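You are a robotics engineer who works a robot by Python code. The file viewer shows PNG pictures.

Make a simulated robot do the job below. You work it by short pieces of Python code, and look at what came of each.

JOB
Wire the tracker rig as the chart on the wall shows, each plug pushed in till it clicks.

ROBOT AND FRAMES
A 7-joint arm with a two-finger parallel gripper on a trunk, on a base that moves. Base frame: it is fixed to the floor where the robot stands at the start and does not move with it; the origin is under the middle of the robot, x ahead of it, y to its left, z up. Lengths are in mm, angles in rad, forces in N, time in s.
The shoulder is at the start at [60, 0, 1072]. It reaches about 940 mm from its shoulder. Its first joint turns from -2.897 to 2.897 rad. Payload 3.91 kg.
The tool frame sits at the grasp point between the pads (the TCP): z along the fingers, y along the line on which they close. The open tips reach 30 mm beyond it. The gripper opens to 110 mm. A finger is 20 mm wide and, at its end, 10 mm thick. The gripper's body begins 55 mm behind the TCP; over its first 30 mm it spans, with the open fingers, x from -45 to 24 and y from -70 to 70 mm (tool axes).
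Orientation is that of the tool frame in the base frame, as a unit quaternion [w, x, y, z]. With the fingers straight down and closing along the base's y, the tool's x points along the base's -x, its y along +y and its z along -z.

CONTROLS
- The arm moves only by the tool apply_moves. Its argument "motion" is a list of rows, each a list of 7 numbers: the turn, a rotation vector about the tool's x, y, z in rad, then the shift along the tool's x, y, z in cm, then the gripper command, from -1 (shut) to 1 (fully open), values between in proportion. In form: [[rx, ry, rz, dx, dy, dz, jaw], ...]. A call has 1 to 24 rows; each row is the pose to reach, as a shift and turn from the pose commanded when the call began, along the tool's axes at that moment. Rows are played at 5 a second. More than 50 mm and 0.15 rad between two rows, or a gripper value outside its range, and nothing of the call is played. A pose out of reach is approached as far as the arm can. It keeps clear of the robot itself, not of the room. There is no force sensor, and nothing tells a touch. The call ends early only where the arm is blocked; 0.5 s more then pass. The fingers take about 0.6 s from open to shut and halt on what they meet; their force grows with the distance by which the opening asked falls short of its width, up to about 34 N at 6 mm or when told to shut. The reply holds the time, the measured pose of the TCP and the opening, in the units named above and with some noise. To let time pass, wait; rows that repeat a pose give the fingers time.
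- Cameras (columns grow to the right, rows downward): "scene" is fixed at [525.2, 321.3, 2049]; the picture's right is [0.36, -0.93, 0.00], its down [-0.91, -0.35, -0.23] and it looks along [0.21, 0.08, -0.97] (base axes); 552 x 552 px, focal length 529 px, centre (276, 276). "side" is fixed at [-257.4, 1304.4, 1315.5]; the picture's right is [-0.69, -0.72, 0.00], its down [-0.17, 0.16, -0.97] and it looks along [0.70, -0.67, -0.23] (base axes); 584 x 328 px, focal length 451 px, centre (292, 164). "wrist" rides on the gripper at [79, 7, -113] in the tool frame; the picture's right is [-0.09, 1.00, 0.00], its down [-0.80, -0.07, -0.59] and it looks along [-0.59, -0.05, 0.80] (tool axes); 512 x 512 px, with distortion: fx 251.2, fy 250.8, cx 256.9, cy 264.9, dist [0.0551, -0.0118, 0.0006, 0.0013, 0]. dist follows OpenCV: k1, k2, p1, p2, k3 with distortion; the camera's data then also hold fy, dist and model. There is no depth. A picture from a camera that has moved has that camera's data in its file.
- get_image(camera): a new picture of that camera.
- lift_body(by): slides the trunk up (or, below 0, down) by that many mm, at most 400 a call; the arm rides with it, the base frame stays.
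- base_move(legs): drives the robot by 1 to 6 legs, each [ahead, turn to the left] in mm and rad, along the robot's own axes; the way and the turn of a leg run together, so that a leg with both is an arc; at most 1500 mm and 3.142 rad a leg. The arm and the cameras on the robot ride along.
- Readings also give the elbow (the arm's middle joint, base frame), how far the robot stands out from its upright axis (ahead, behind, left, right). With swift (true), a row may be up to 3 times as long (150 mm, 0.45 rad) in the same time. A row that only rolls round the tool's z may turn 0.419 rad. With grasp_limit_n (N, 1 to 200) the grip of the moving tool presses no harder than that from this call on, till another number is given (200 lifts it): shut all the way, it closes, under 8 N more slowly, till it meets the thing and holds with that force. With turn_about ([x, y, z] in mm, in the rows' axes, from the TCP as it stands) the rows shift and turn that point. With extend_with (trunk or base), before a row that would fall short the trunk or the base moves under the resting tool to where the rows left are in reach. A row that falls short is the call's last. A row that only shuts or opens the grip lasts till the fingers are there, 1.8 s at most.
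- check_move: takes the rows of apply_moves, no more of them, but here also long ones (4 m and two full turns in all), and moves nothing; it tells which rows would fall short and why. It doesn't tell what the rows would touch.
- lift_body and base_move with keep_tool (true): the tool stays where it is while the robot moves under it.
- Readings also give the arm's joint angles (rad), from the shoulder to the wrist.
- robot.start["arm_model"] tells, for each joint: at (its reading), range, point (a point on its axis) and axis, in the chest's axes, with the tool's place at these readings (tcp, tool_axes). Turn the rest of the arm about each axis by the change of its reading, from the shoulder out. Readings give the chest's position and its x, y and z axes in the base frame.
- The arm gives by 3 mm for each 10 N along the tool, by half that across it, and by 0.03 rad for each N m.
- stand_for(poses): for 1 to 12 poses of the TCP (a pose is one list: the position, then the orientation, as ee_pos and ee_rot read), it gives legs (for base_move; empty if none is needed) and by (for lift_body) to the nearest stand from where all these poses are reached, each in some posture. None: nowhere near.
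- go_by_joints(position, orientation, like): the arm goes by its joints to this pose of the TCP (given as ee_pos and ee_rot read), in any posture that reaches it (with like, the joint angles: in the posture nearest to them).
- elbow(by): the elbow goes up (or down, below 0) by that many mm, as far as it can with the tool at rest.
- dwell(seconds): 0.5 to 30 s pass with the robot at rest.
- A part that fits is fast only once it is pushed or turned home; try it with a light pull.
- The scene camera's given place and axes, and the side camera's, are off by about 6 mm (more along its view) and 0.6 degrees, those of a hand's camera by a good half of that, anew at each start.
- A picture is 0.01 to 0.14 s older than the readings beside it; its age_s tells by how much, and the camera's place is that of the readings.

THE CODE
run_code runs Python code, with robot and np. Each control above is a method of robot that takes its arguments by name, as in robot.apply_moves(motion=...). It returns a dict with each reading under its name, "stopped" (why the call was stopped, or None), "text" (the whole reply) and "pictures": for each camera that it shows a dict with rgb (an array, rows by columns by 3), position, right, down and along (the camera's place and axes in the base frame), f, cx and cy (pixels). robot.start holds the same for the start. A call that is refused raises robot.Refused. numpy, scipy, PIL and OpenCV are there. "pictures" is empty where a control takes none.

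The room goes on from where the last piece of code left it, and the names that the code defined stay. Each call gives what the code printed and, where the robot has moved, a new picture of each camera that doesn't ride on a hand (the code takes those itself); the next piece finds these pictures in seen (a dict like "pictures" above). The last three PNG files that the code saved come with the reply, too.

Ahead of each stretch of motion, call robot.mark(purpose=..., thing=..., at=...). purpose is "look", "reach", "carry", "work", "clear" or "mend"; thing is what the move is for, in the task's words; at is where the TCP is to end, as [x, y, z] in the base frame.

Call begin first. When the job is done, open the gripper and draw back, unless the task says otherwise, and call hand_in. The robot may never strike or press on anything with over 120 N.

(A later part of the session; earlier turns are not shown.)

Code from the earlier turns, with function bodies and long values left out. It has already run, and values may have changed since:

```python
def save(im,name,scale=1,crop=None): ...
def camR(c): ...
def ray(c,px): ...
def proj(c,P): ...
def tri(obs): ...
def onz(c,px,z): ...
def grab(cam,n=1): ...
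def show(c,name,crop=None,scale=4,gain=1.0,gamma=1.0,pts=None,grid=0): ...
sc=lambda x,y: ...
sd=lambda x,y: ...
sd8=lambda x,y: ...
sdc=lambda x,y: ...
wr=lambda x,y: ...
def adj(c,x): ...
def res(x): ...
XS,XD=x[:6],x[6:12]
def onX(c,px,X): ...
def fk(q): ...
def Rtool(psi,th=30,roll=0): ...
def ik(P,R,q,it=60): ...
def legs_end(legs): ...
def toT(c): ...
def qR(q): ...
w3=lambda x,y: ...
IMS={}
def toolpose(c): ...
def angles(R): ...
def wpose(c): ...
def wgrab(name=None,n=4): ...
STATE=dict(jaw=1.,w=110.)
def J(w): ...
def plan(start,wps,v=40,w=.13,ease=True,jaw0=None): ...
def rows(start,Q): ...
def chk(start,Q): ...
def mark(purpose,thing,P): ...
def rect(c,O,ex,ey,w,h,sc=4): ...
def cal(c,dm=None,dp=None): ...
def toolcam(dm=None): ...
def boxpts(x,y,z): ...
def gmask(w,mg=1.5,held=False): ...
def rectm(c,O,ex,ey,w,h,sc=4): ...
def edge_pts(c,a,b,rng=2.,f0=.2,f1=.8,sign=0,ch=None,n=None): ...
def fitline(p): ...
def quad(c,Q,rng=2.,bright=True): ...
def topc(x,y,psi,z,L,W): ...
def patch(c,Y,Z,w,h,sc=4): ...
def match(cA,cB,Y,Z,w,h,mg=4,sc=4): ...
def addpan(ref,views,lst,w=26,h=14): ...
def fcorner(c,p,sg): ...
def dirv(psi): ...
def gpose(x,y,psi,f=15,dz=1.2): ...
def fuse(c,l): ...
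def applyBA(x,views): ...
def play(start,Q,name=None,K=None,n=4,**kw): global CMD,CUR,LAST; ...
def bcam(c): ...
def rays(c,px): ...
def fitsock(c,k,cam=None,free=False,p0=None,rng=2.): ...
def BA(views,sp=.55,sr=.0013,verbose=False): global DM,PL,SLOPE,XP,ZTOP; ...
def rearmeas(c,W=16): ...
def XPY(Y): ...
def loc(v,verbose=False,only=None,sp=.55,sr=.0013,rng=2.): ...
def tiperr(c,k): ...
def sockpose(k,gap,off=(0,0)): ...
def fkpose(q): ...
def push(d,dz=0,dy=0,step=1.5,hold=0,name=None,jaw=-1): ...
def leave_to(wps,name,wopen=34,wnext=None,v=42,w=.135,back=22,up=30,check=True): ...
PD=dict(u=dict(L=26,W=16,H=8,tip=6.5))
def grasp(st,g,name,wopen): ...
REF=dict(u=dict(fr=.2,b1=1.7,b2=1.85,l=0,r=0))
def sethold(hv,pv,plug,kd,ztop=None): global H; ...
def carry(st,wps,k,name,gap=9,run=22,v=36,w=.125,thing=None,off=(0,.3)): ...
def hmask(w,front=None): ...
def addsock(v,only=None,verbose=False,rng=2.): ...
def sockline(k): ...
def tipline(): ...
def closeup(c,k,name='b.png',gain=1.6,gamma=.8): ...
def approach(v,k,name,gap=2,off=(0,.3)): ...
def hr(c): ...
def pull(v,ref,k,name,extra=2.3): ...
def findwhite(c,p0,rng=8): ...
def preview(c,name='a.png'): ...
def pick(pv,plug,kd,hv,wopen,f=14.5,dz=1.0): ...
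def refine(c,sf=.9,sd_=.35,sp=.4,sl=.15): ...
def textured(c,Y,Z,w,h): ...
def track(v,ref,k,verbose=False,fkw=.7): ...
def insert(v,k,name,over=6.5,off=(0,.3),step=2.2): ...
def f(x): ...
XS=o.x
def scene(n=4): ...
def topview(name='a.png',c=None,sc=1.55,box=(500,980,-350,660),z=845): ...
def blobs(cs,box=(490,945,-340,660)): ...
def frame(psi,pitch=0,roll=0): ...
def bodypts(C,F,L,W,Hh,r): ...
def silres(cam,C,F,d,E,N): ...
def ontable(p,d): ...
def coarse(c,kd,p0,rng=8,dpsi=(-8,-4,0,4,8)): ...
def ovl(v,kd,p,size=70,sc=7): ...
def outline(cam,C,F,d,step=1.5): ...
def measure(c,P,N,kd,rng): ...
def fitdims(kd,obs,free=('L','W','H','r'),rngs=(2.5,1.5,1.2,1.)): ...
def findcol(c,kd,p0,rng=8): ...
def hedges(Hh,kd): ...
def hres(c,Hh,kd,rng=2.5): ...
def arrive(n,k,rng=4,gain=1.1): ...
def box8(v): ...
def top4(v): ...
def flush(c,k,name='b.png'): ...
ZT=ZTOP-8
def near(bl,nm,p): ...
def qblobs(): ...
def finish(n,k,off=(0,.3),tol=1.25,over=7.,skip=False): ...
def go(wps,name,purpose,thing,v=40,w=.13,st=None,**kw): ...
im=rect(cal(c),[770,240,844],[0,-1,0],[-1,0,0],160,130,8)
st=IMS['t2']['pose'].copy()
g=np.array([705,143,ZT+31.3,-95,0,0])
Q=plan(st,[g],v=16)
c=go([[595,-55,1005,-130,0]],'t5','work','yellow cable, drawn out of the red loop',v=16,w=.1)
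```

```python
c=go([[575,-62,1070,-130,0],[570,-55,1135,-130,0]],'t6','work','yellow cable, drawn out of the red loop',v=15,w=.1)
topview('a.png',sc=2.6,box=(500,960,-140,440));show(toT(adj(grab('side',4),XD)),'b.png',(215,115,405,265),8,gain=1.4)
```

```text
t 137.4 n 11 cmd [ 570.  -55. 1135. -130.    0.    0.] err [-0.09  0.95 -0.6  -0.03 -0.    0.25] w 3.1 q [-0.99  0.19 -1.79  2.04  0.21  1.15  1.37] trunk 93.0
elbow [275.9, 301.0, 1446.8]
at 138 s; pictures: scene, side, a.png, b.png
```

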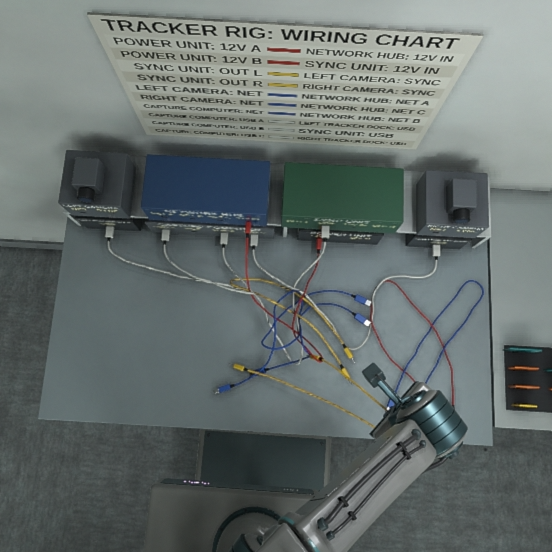

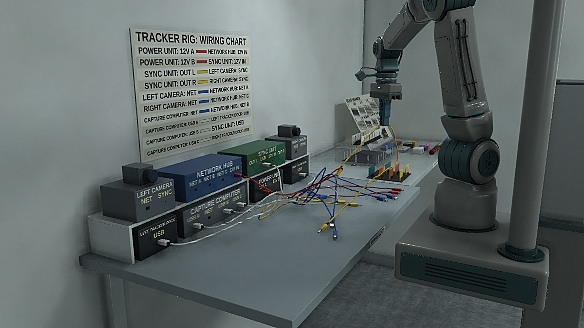

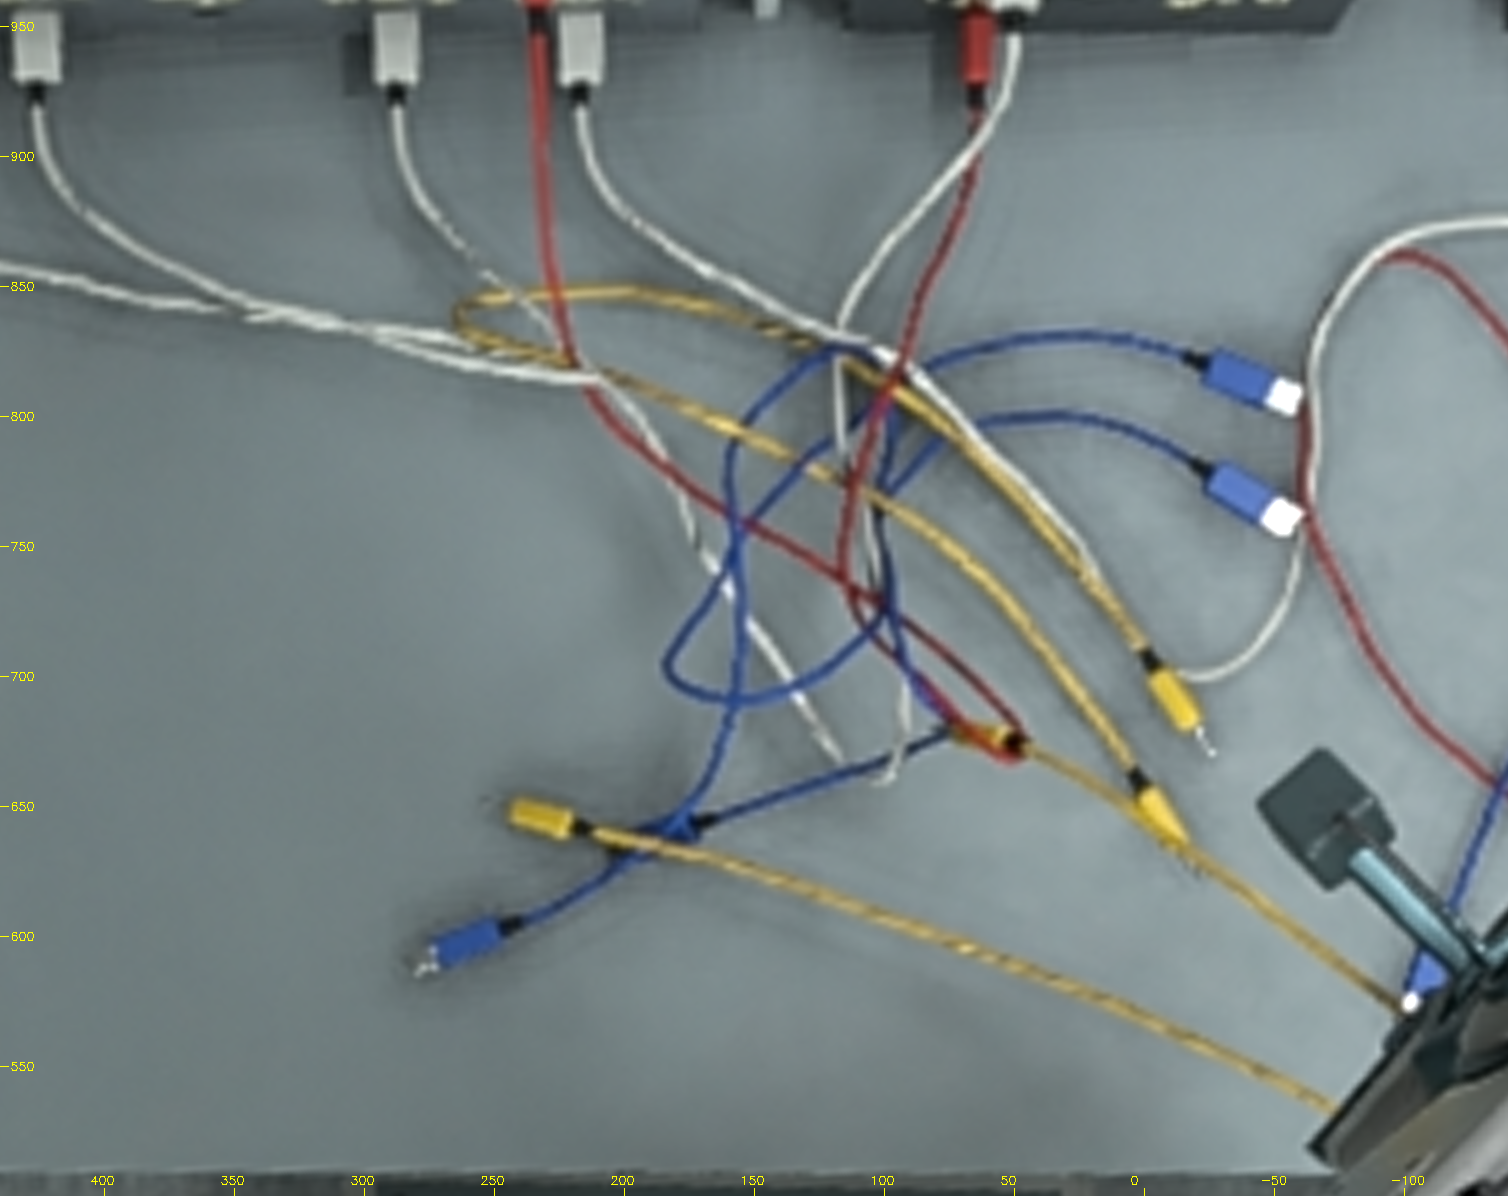

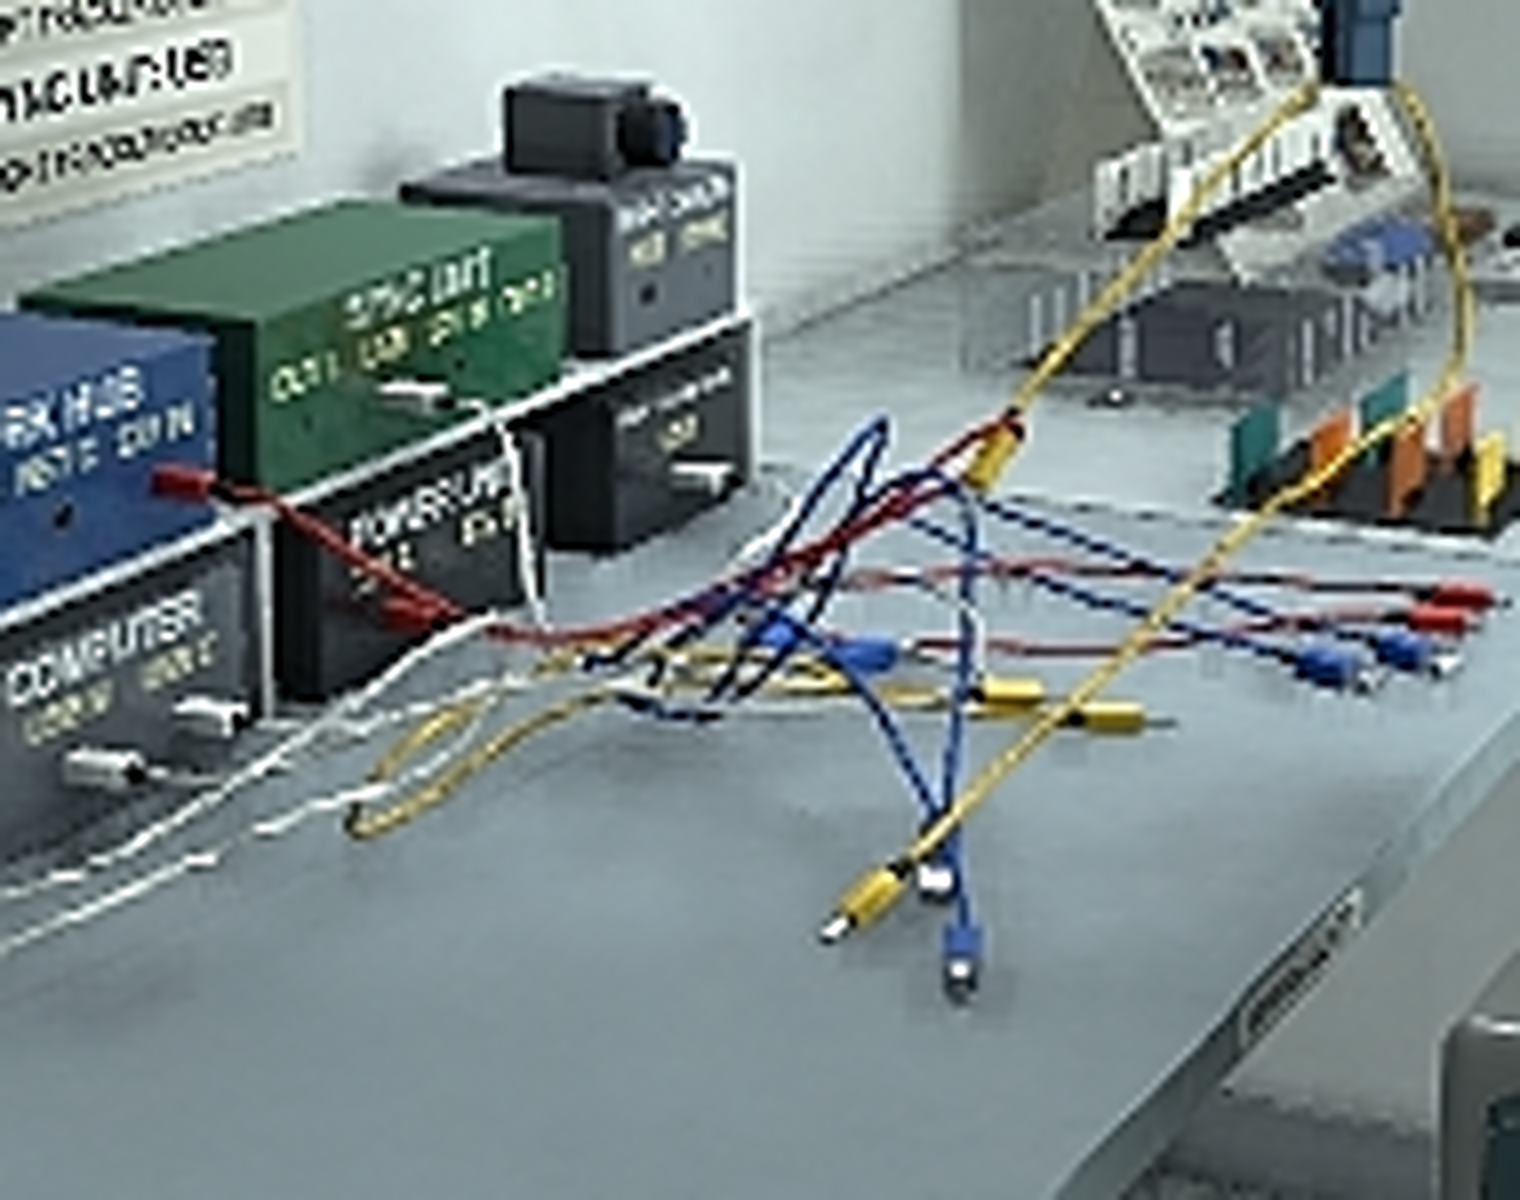

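```python
import inspect
topview('a.png',sc=2.2,box=(500,980,-300,350))
sd=toT(adj(grab('side',4),XD));print(proj(sd,np.array([[660,60,980.],[570,-55,1135]])))
u=proj(sd,np.array([[660,60,980.]]))[0]
show(sd,'b.png',(u[0]-110,u[1]-80,u[0]+90,u[1]+70),5,gain=1.2)
show(grab('wrist',3),'c.png',None,2)
```

```text
[[343.08 168.1 ]
 [384.74 115.38]]
at 138 s; pictures: a.png, b.png, c.png
```

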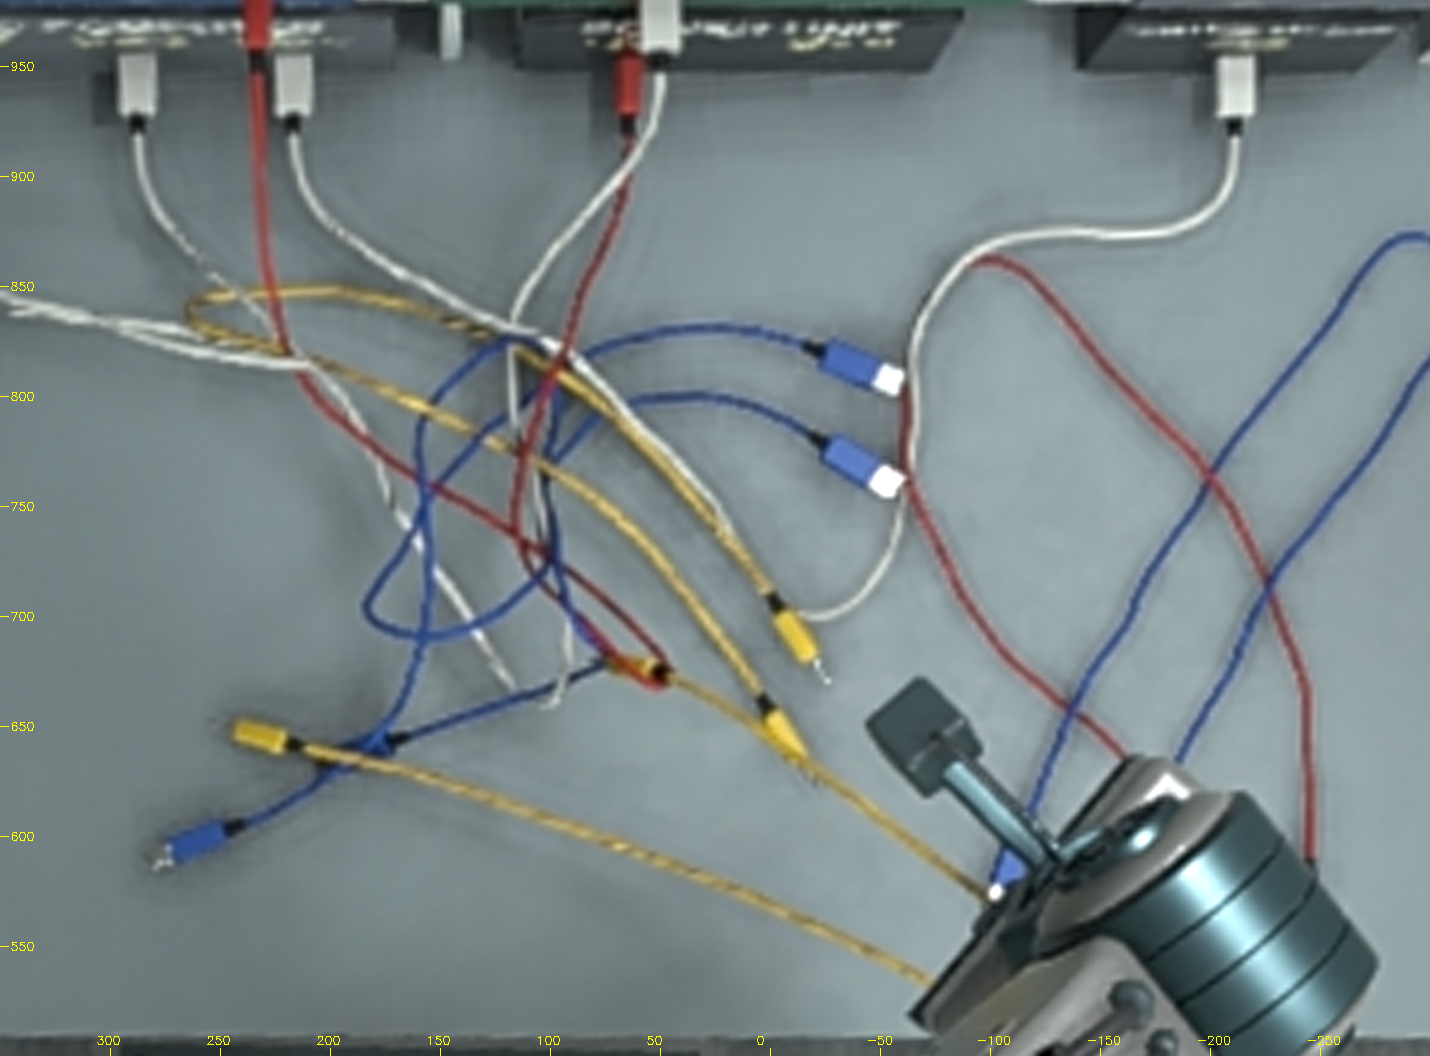

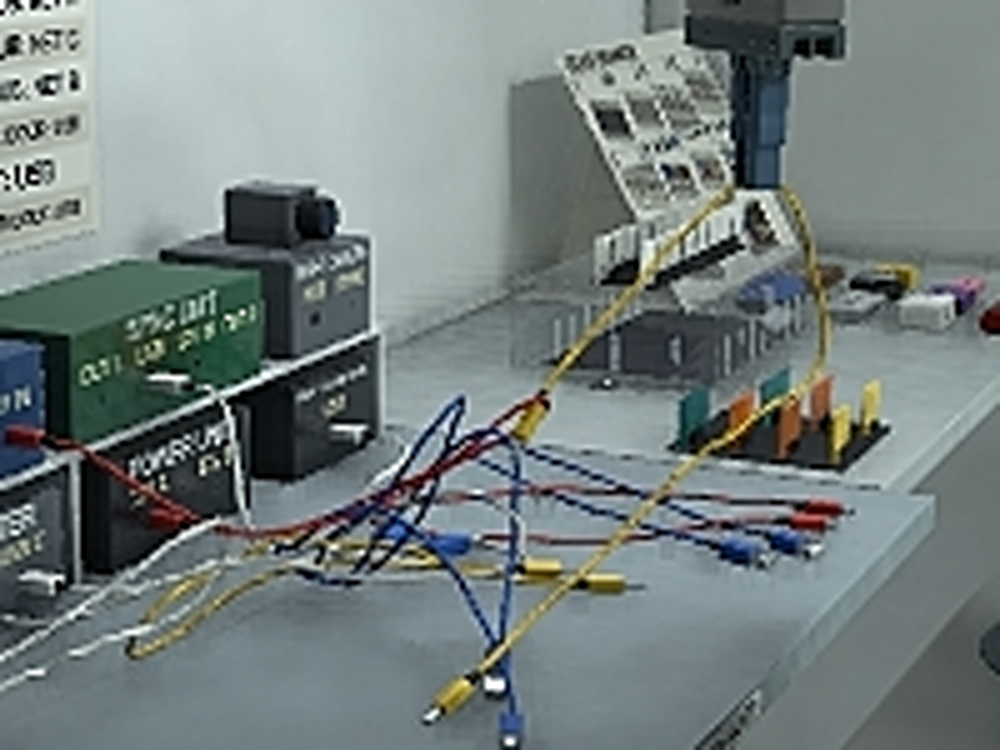

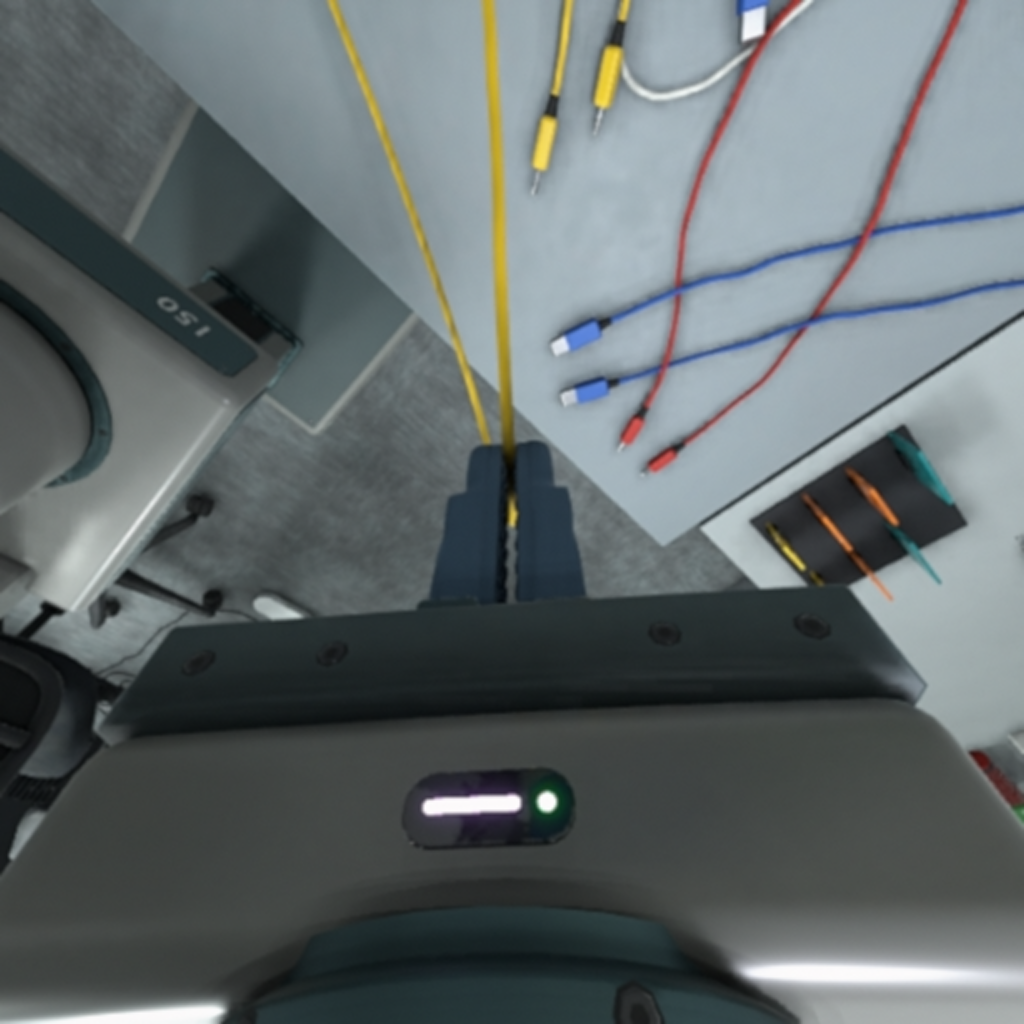

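```python
topview('a.png',c=toT(adj(grab('scene',8),XS)) if 'XS' in globals() else None,sc=6,box=(620,800,0,200))
sd=toT(adj(grab('side',10),XD))
show(sd,'b.png',(u[0]-60,u[1]-30,u[0]+30,u[1]+40),11,gain=1.2)
```

```text
at 138 s; pictures: a.png, b.png
```

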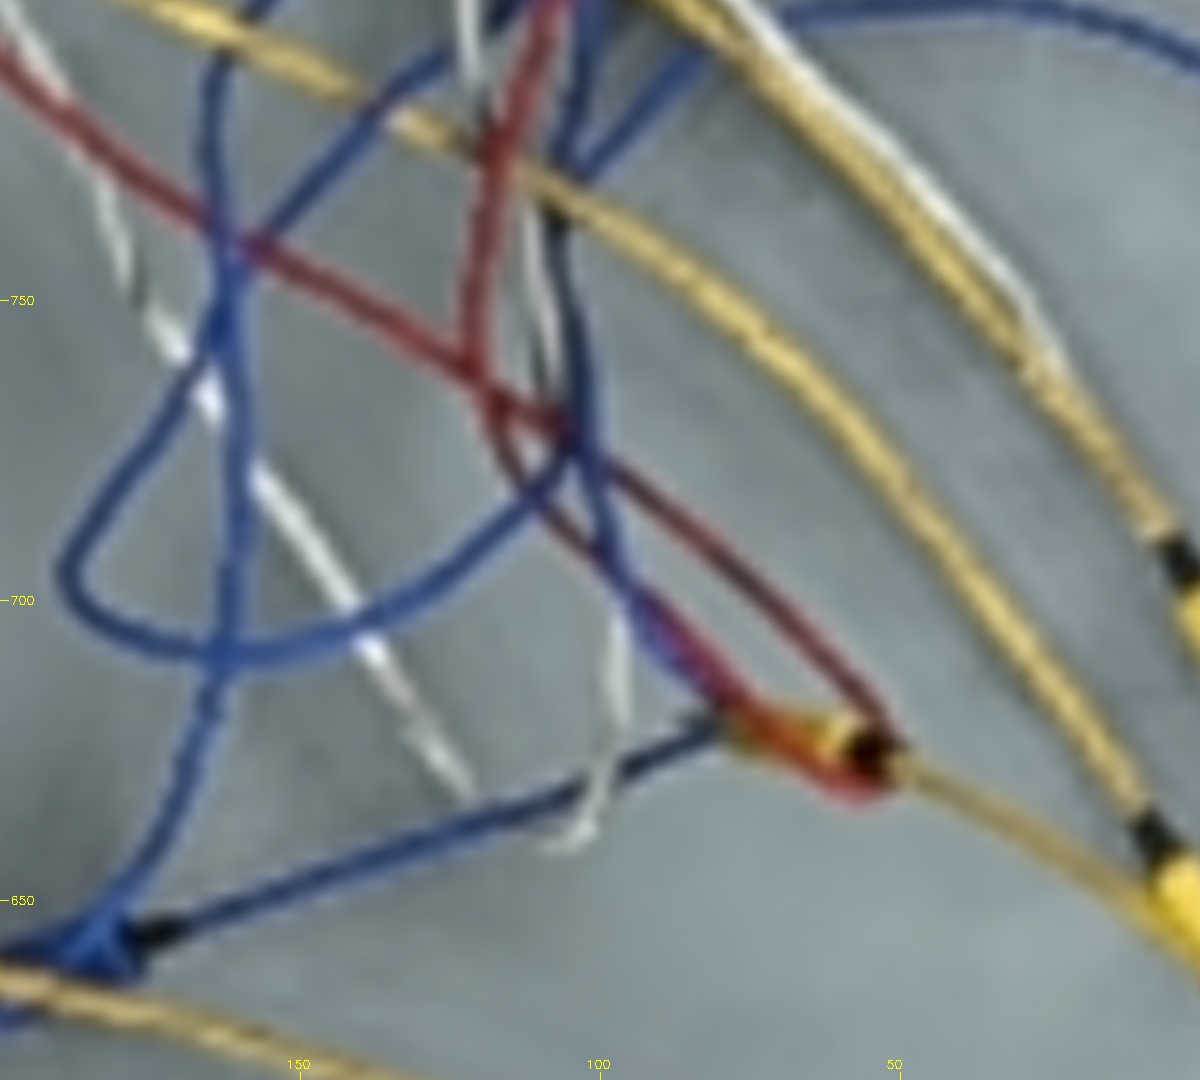

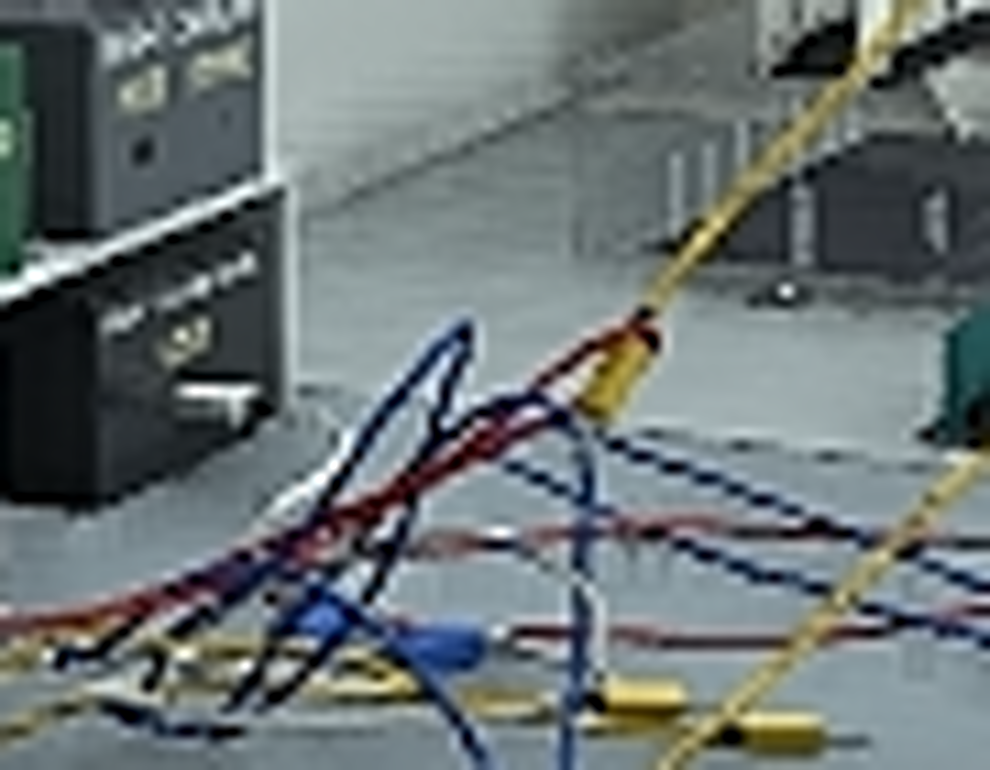

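```python
c=go([[590,-40,1170,-130,0,0],[612,-20,1196,-130,0,0]],'t7','work','yellow cable, out of the red loop',v=20)
def look2(P=(660,60,1000)):
    topview('a.png',sc=2.2,box=(500,980,-300,350))
    sd=toT(adj(grab('side',6),XD));u=proj(sd,np.array([P],float))[0]
    show(sd,'b.png',(u[0]-100,u[1]-75,u[0]+70,u[1]+65),6,gain=1.2)
look2()
```

```text
t 139.5 n 6 cmd [ 612.  -20. 1196. -130.    0.    0.] err [ 0.07  0.52 -0.43 -0.1   0.06 -0.11] w 3.1 q [-1.04  0.25 -1.77  1.85  0.25  1.35  1.47] trunk 93.0
elbow [278.0, 325.1, 1440.0]
at 142 s; pictures: scene, side, a.png, b.png
```

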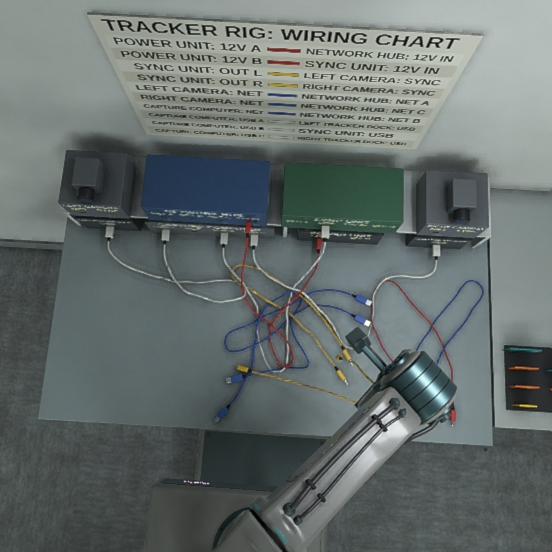

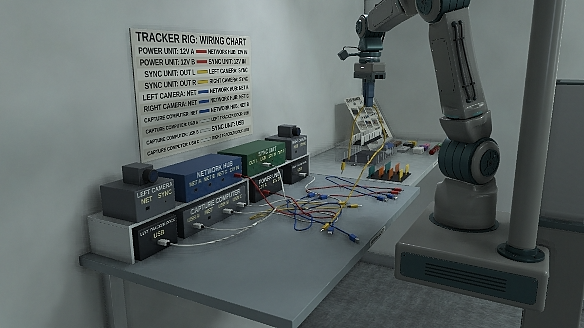

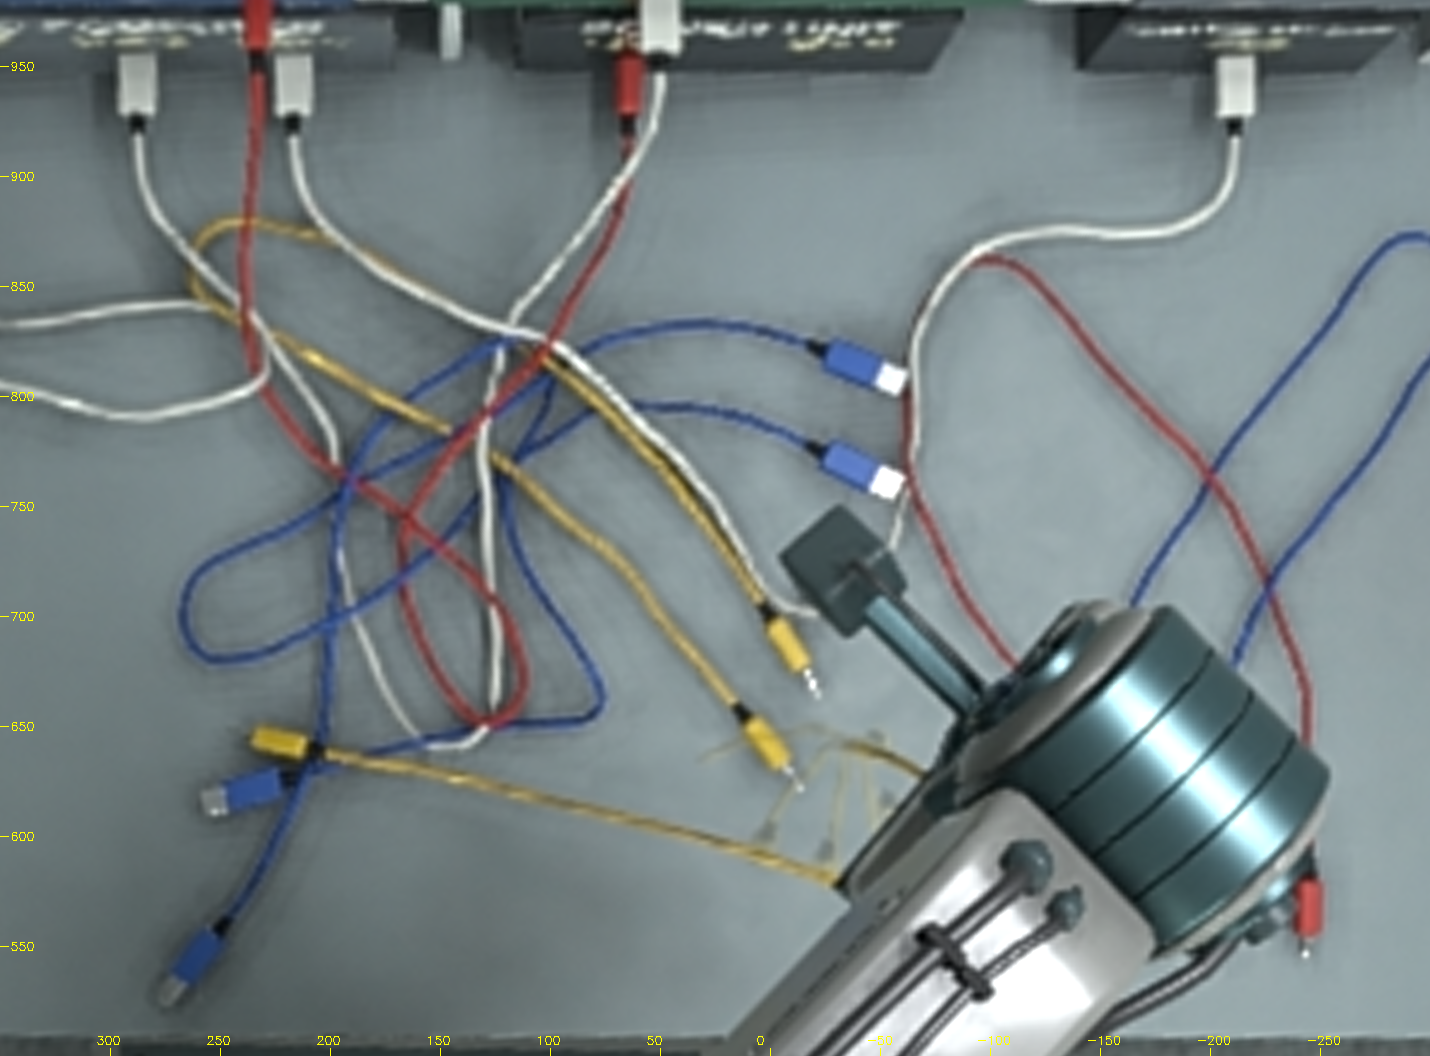

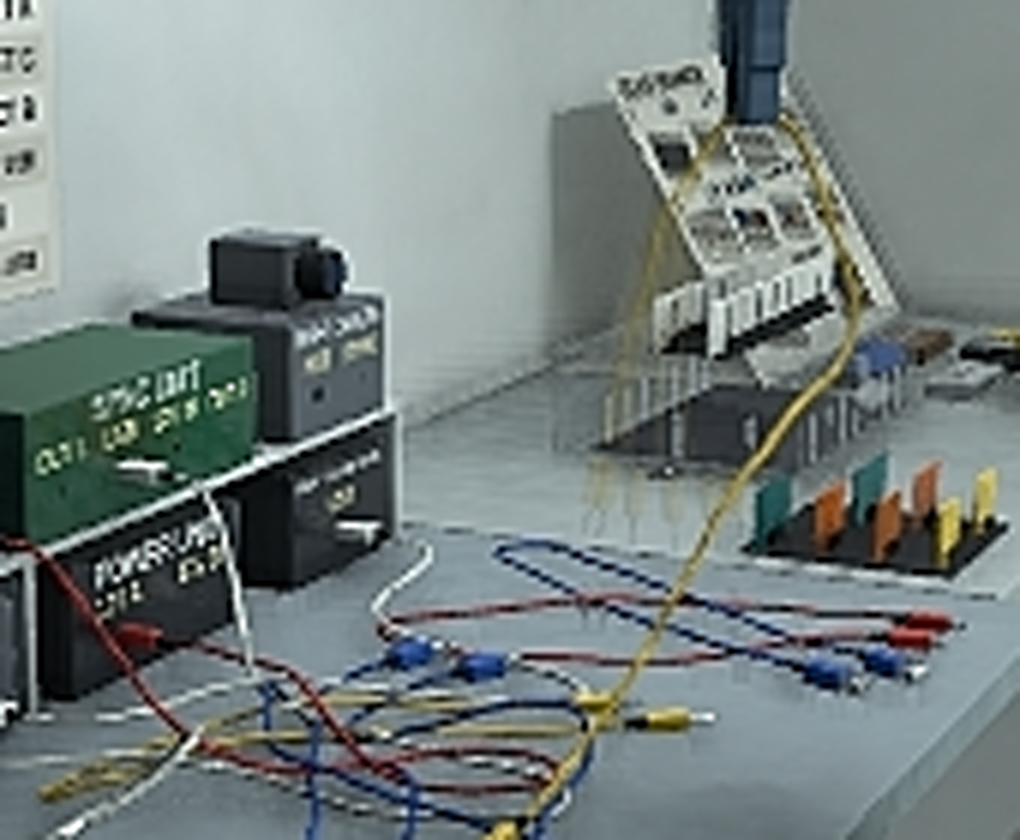

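```python
W=[[625,120,1330,-128,0,0],[635,270,1425,-125,0,0],[630,380,1365,-122,0,0],[620,520,1230,-120,0,0],[680,580,1090,-120,0,0],[715,490,970,-120,0,0],[695,410,890,-120,0,0]]
st=STATE['m'].copy();Q=plan(st,W,v=42);print(len(Q),chk(st,Q))
print(PD,REF)
```

```text
28 every row is in reach
{'u': {'L': 26, 'W': 16, 'H': 8, 'tip': 6.5, 'tw': (12, 4.5), 'r': 0.0}, 'p': {'L': 25.7, 'W': 10.6, 'H': 11, 'r': 3.0, 'tip': 8.0, 'tw': (5.5, 5.5)}, 'n': {'L': 25.7, 'W': 13.8, 'H': 11.6, 'r': 1.5, 'tip': 11.5, 'tw': (11.8, 8)}, 's': {'L': 24, 'W': 10, 'H': 9, 'r': 1.5, 'tip': 13, 'tw': (3.5, 3.5)}} {'p': {'fr': 0, 'rl': 0.2, 'l': 0.5, 'r': -0.1}, 'u': {'fr': 0.5, 'rl': 0.7, 'l': 0.3, 'r': -0.3}}
at 145 s; pictures: scene, side
```

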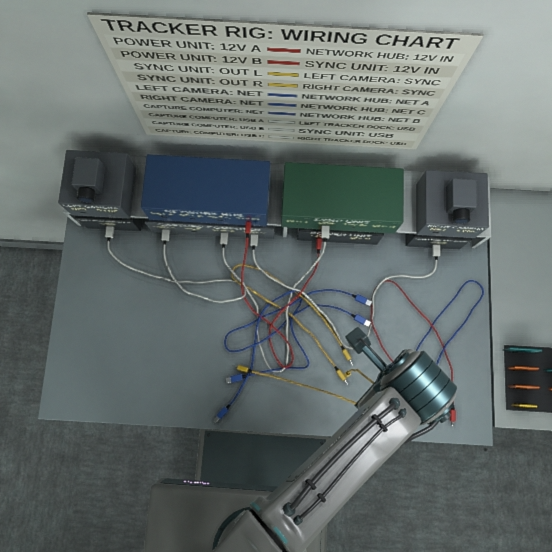

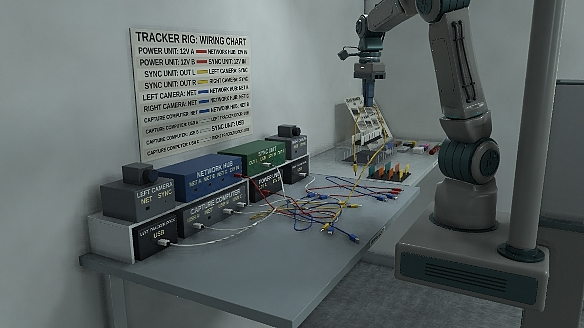

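```python
print(len(plan(st,W,v=49.4)))
c=go(W,'t8','carry','yellow cable, to a free place on the table',v=49.4 if len(plan(st,W,v=49.4))<=24 else 42)
topview('a.png');show(c,'b.png',None,2)
```

```text
24
t 151.0 n 24 cmd [ 695.  410.  890. -120.    0.    0.] err [-1.07  2.29  2.    0.17  0.12 -0.19] w 3.0 q [-1.35  0.98 -1.13  1.94  1.09  1.01  1.76] trunk 93.0
elbow [231.2, 575.6, 1267.4]
at 151 s; pictures: scene, side, a.png, b.png
```

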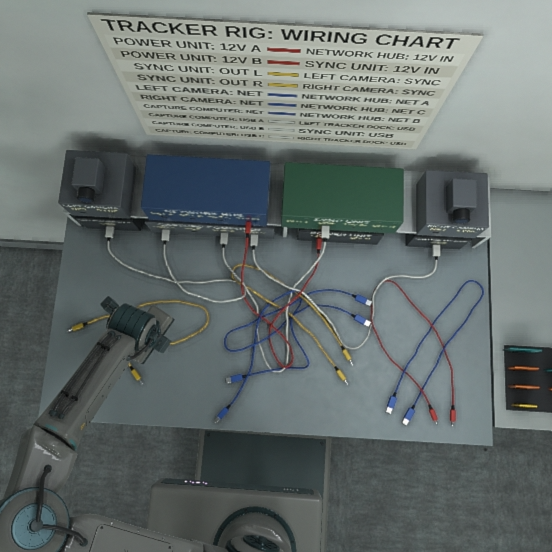

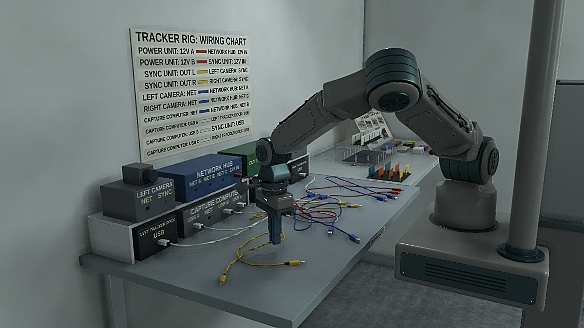

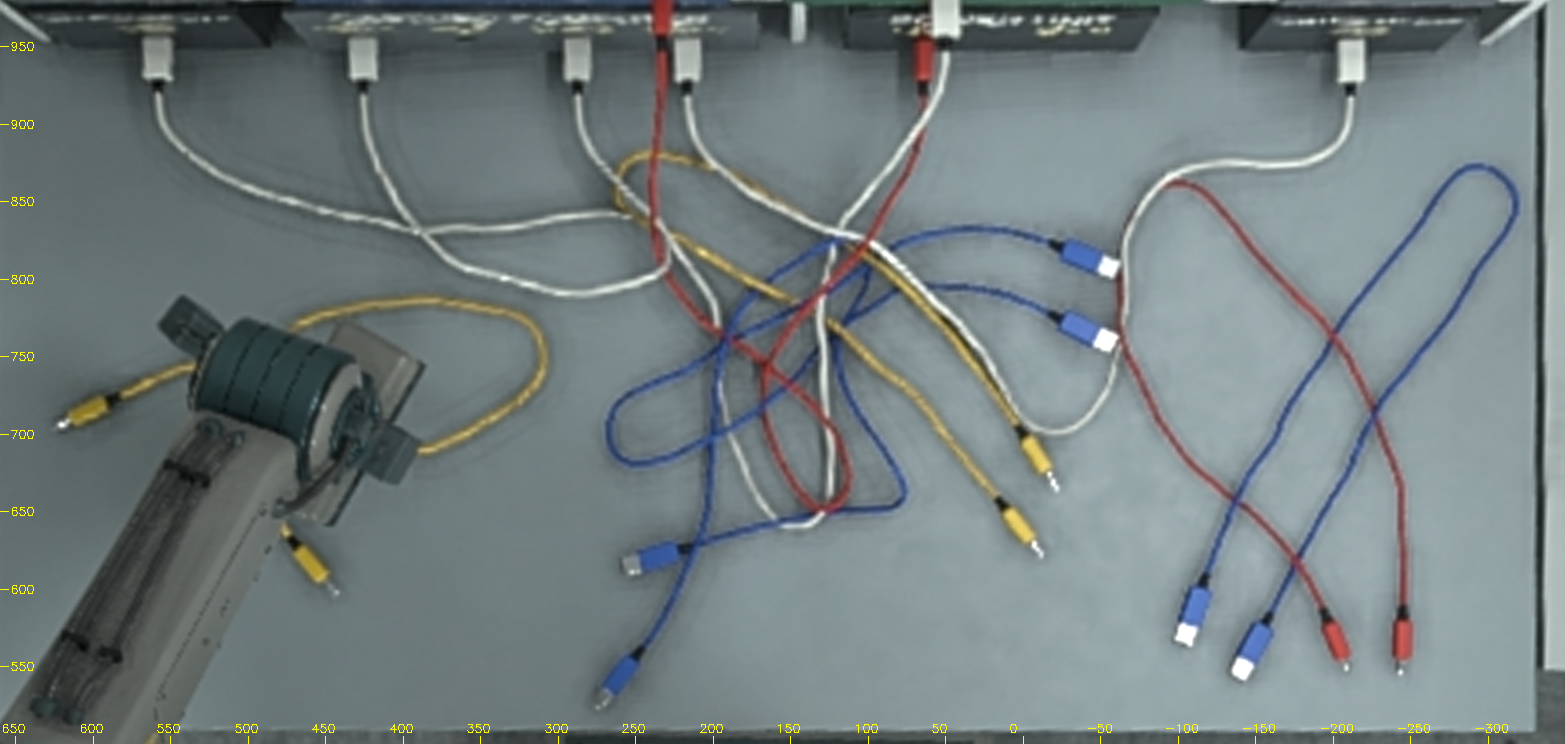

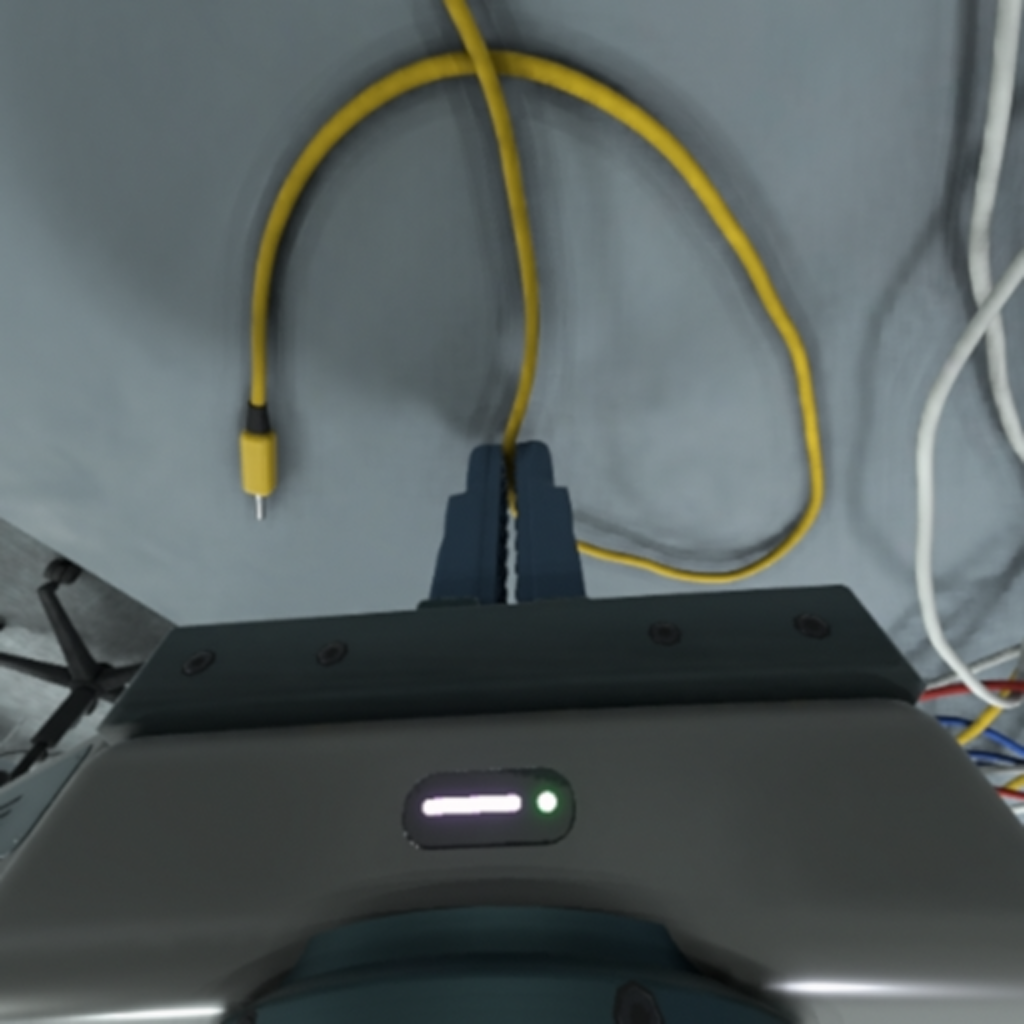

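```python
st=CMD.copy();jo=J(26)
W=[np.r_[695,390,960,-120,0,0,jo],np.r_[715,230,1000,-128,3,0,jo],np.r_[738,85,975,-135,8,0,jo]]
Q=plan(st,W,v=42,jaw0=jo);print(chk(st,Q))
mark('clear','yellow cable',st)
robot.apply_moves(motion=rows(st,np.array([np.r_[st,jo]])),grasp_limit_n=200);STATE['jaw']=jo
STATE.update(next='yellow plug',sock=None)
mark('reach','yellow plug',W[-1])
c=play(st,Q,'t9',n=6);print(LAST['elbow'])
show(c,'b.png',(0,0,512,320),3,gain=1.1)
topview('a.png')
```

```text
every row is in reach
t 154.3 n 11 cmd [ 738.   85.  975. -135.    8.    0.] err [-0.85  1.8   0.41  0.25 -0.17 -0.11] w 26.0 q [-0.76  0.9  -1.29  1.9   0.82  1.14  1.48] trunk 93.0
[402.2, 498.2, 1305.5]
at 154 s; pictures: scene, side, b.png, a.png
```

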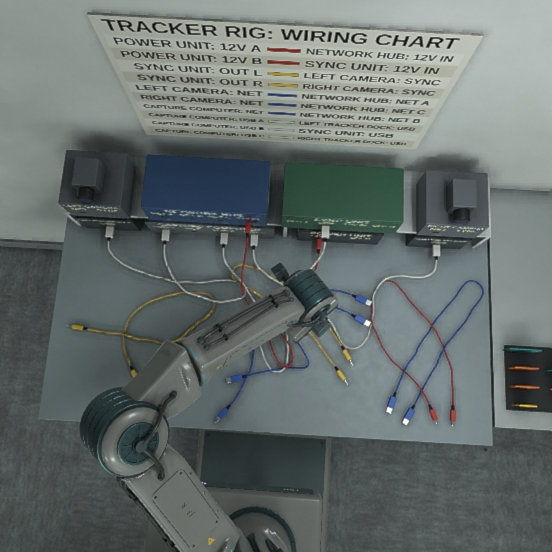

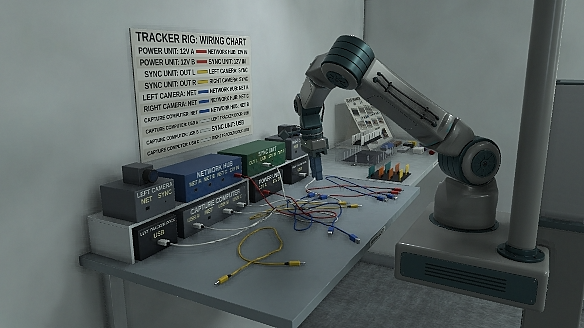

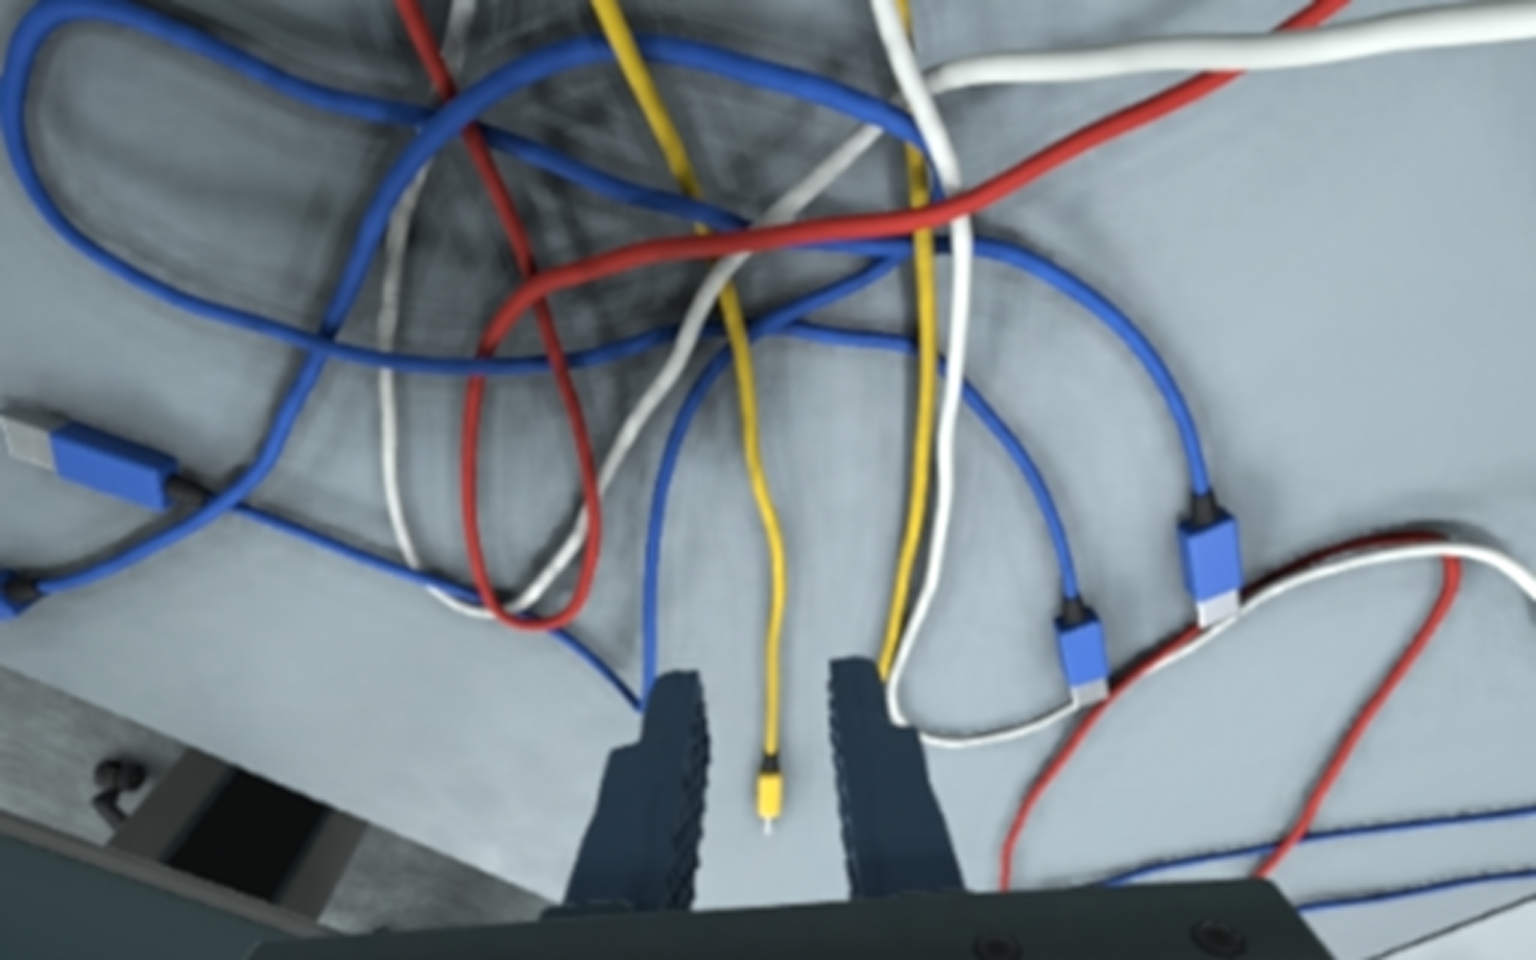

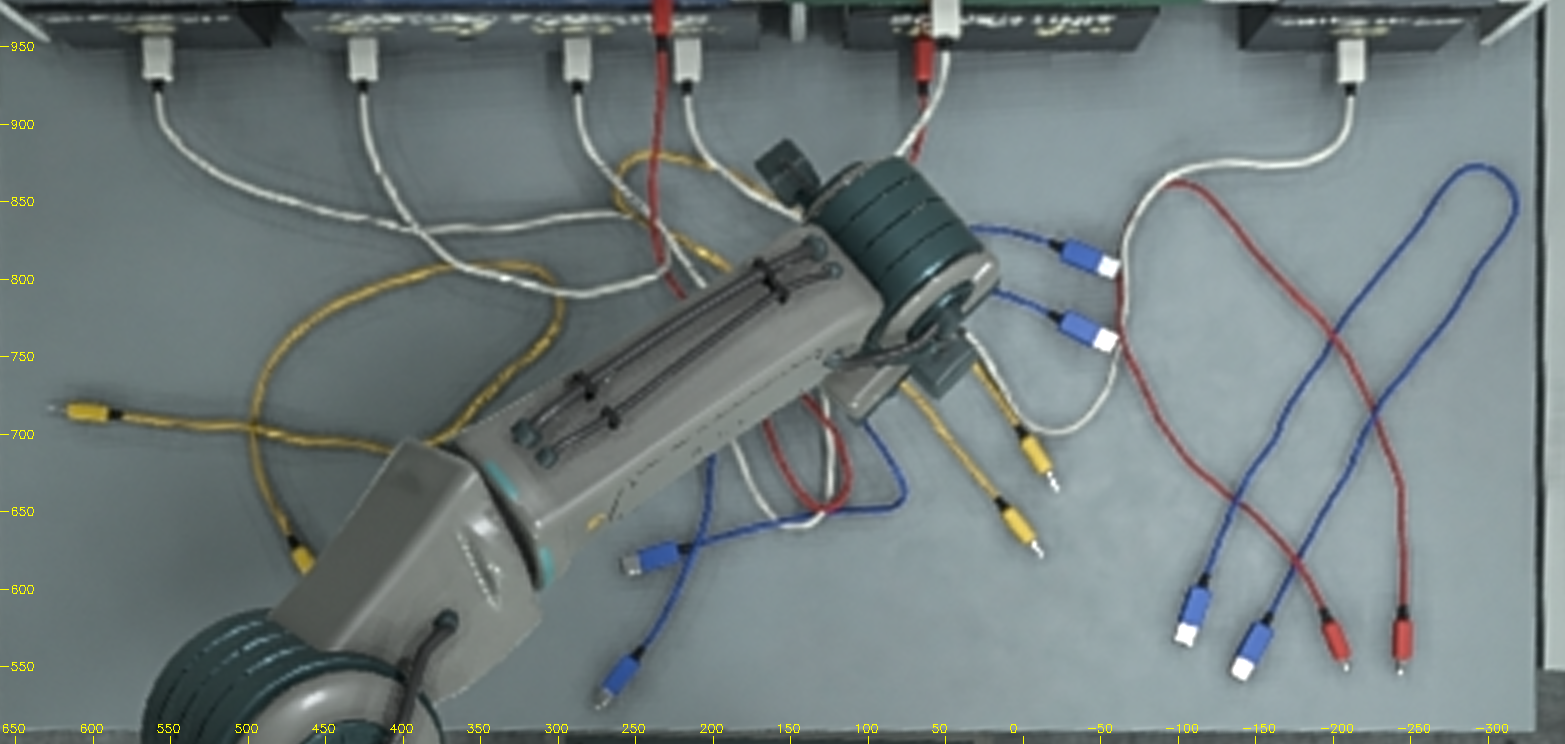

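```python
show(c,'a.png',(220,0,350,130),9,gain=1.15,gamma=.8)
show(c,'b.png',(110,150,230,230),10,gain=1.15,gamma=.8)
show(c,'c.png',(100,0,220,135),9,gain=1.3,gamma=.7)
```

```text
at 154 s; pictures: a.png, b.png, c.png
```

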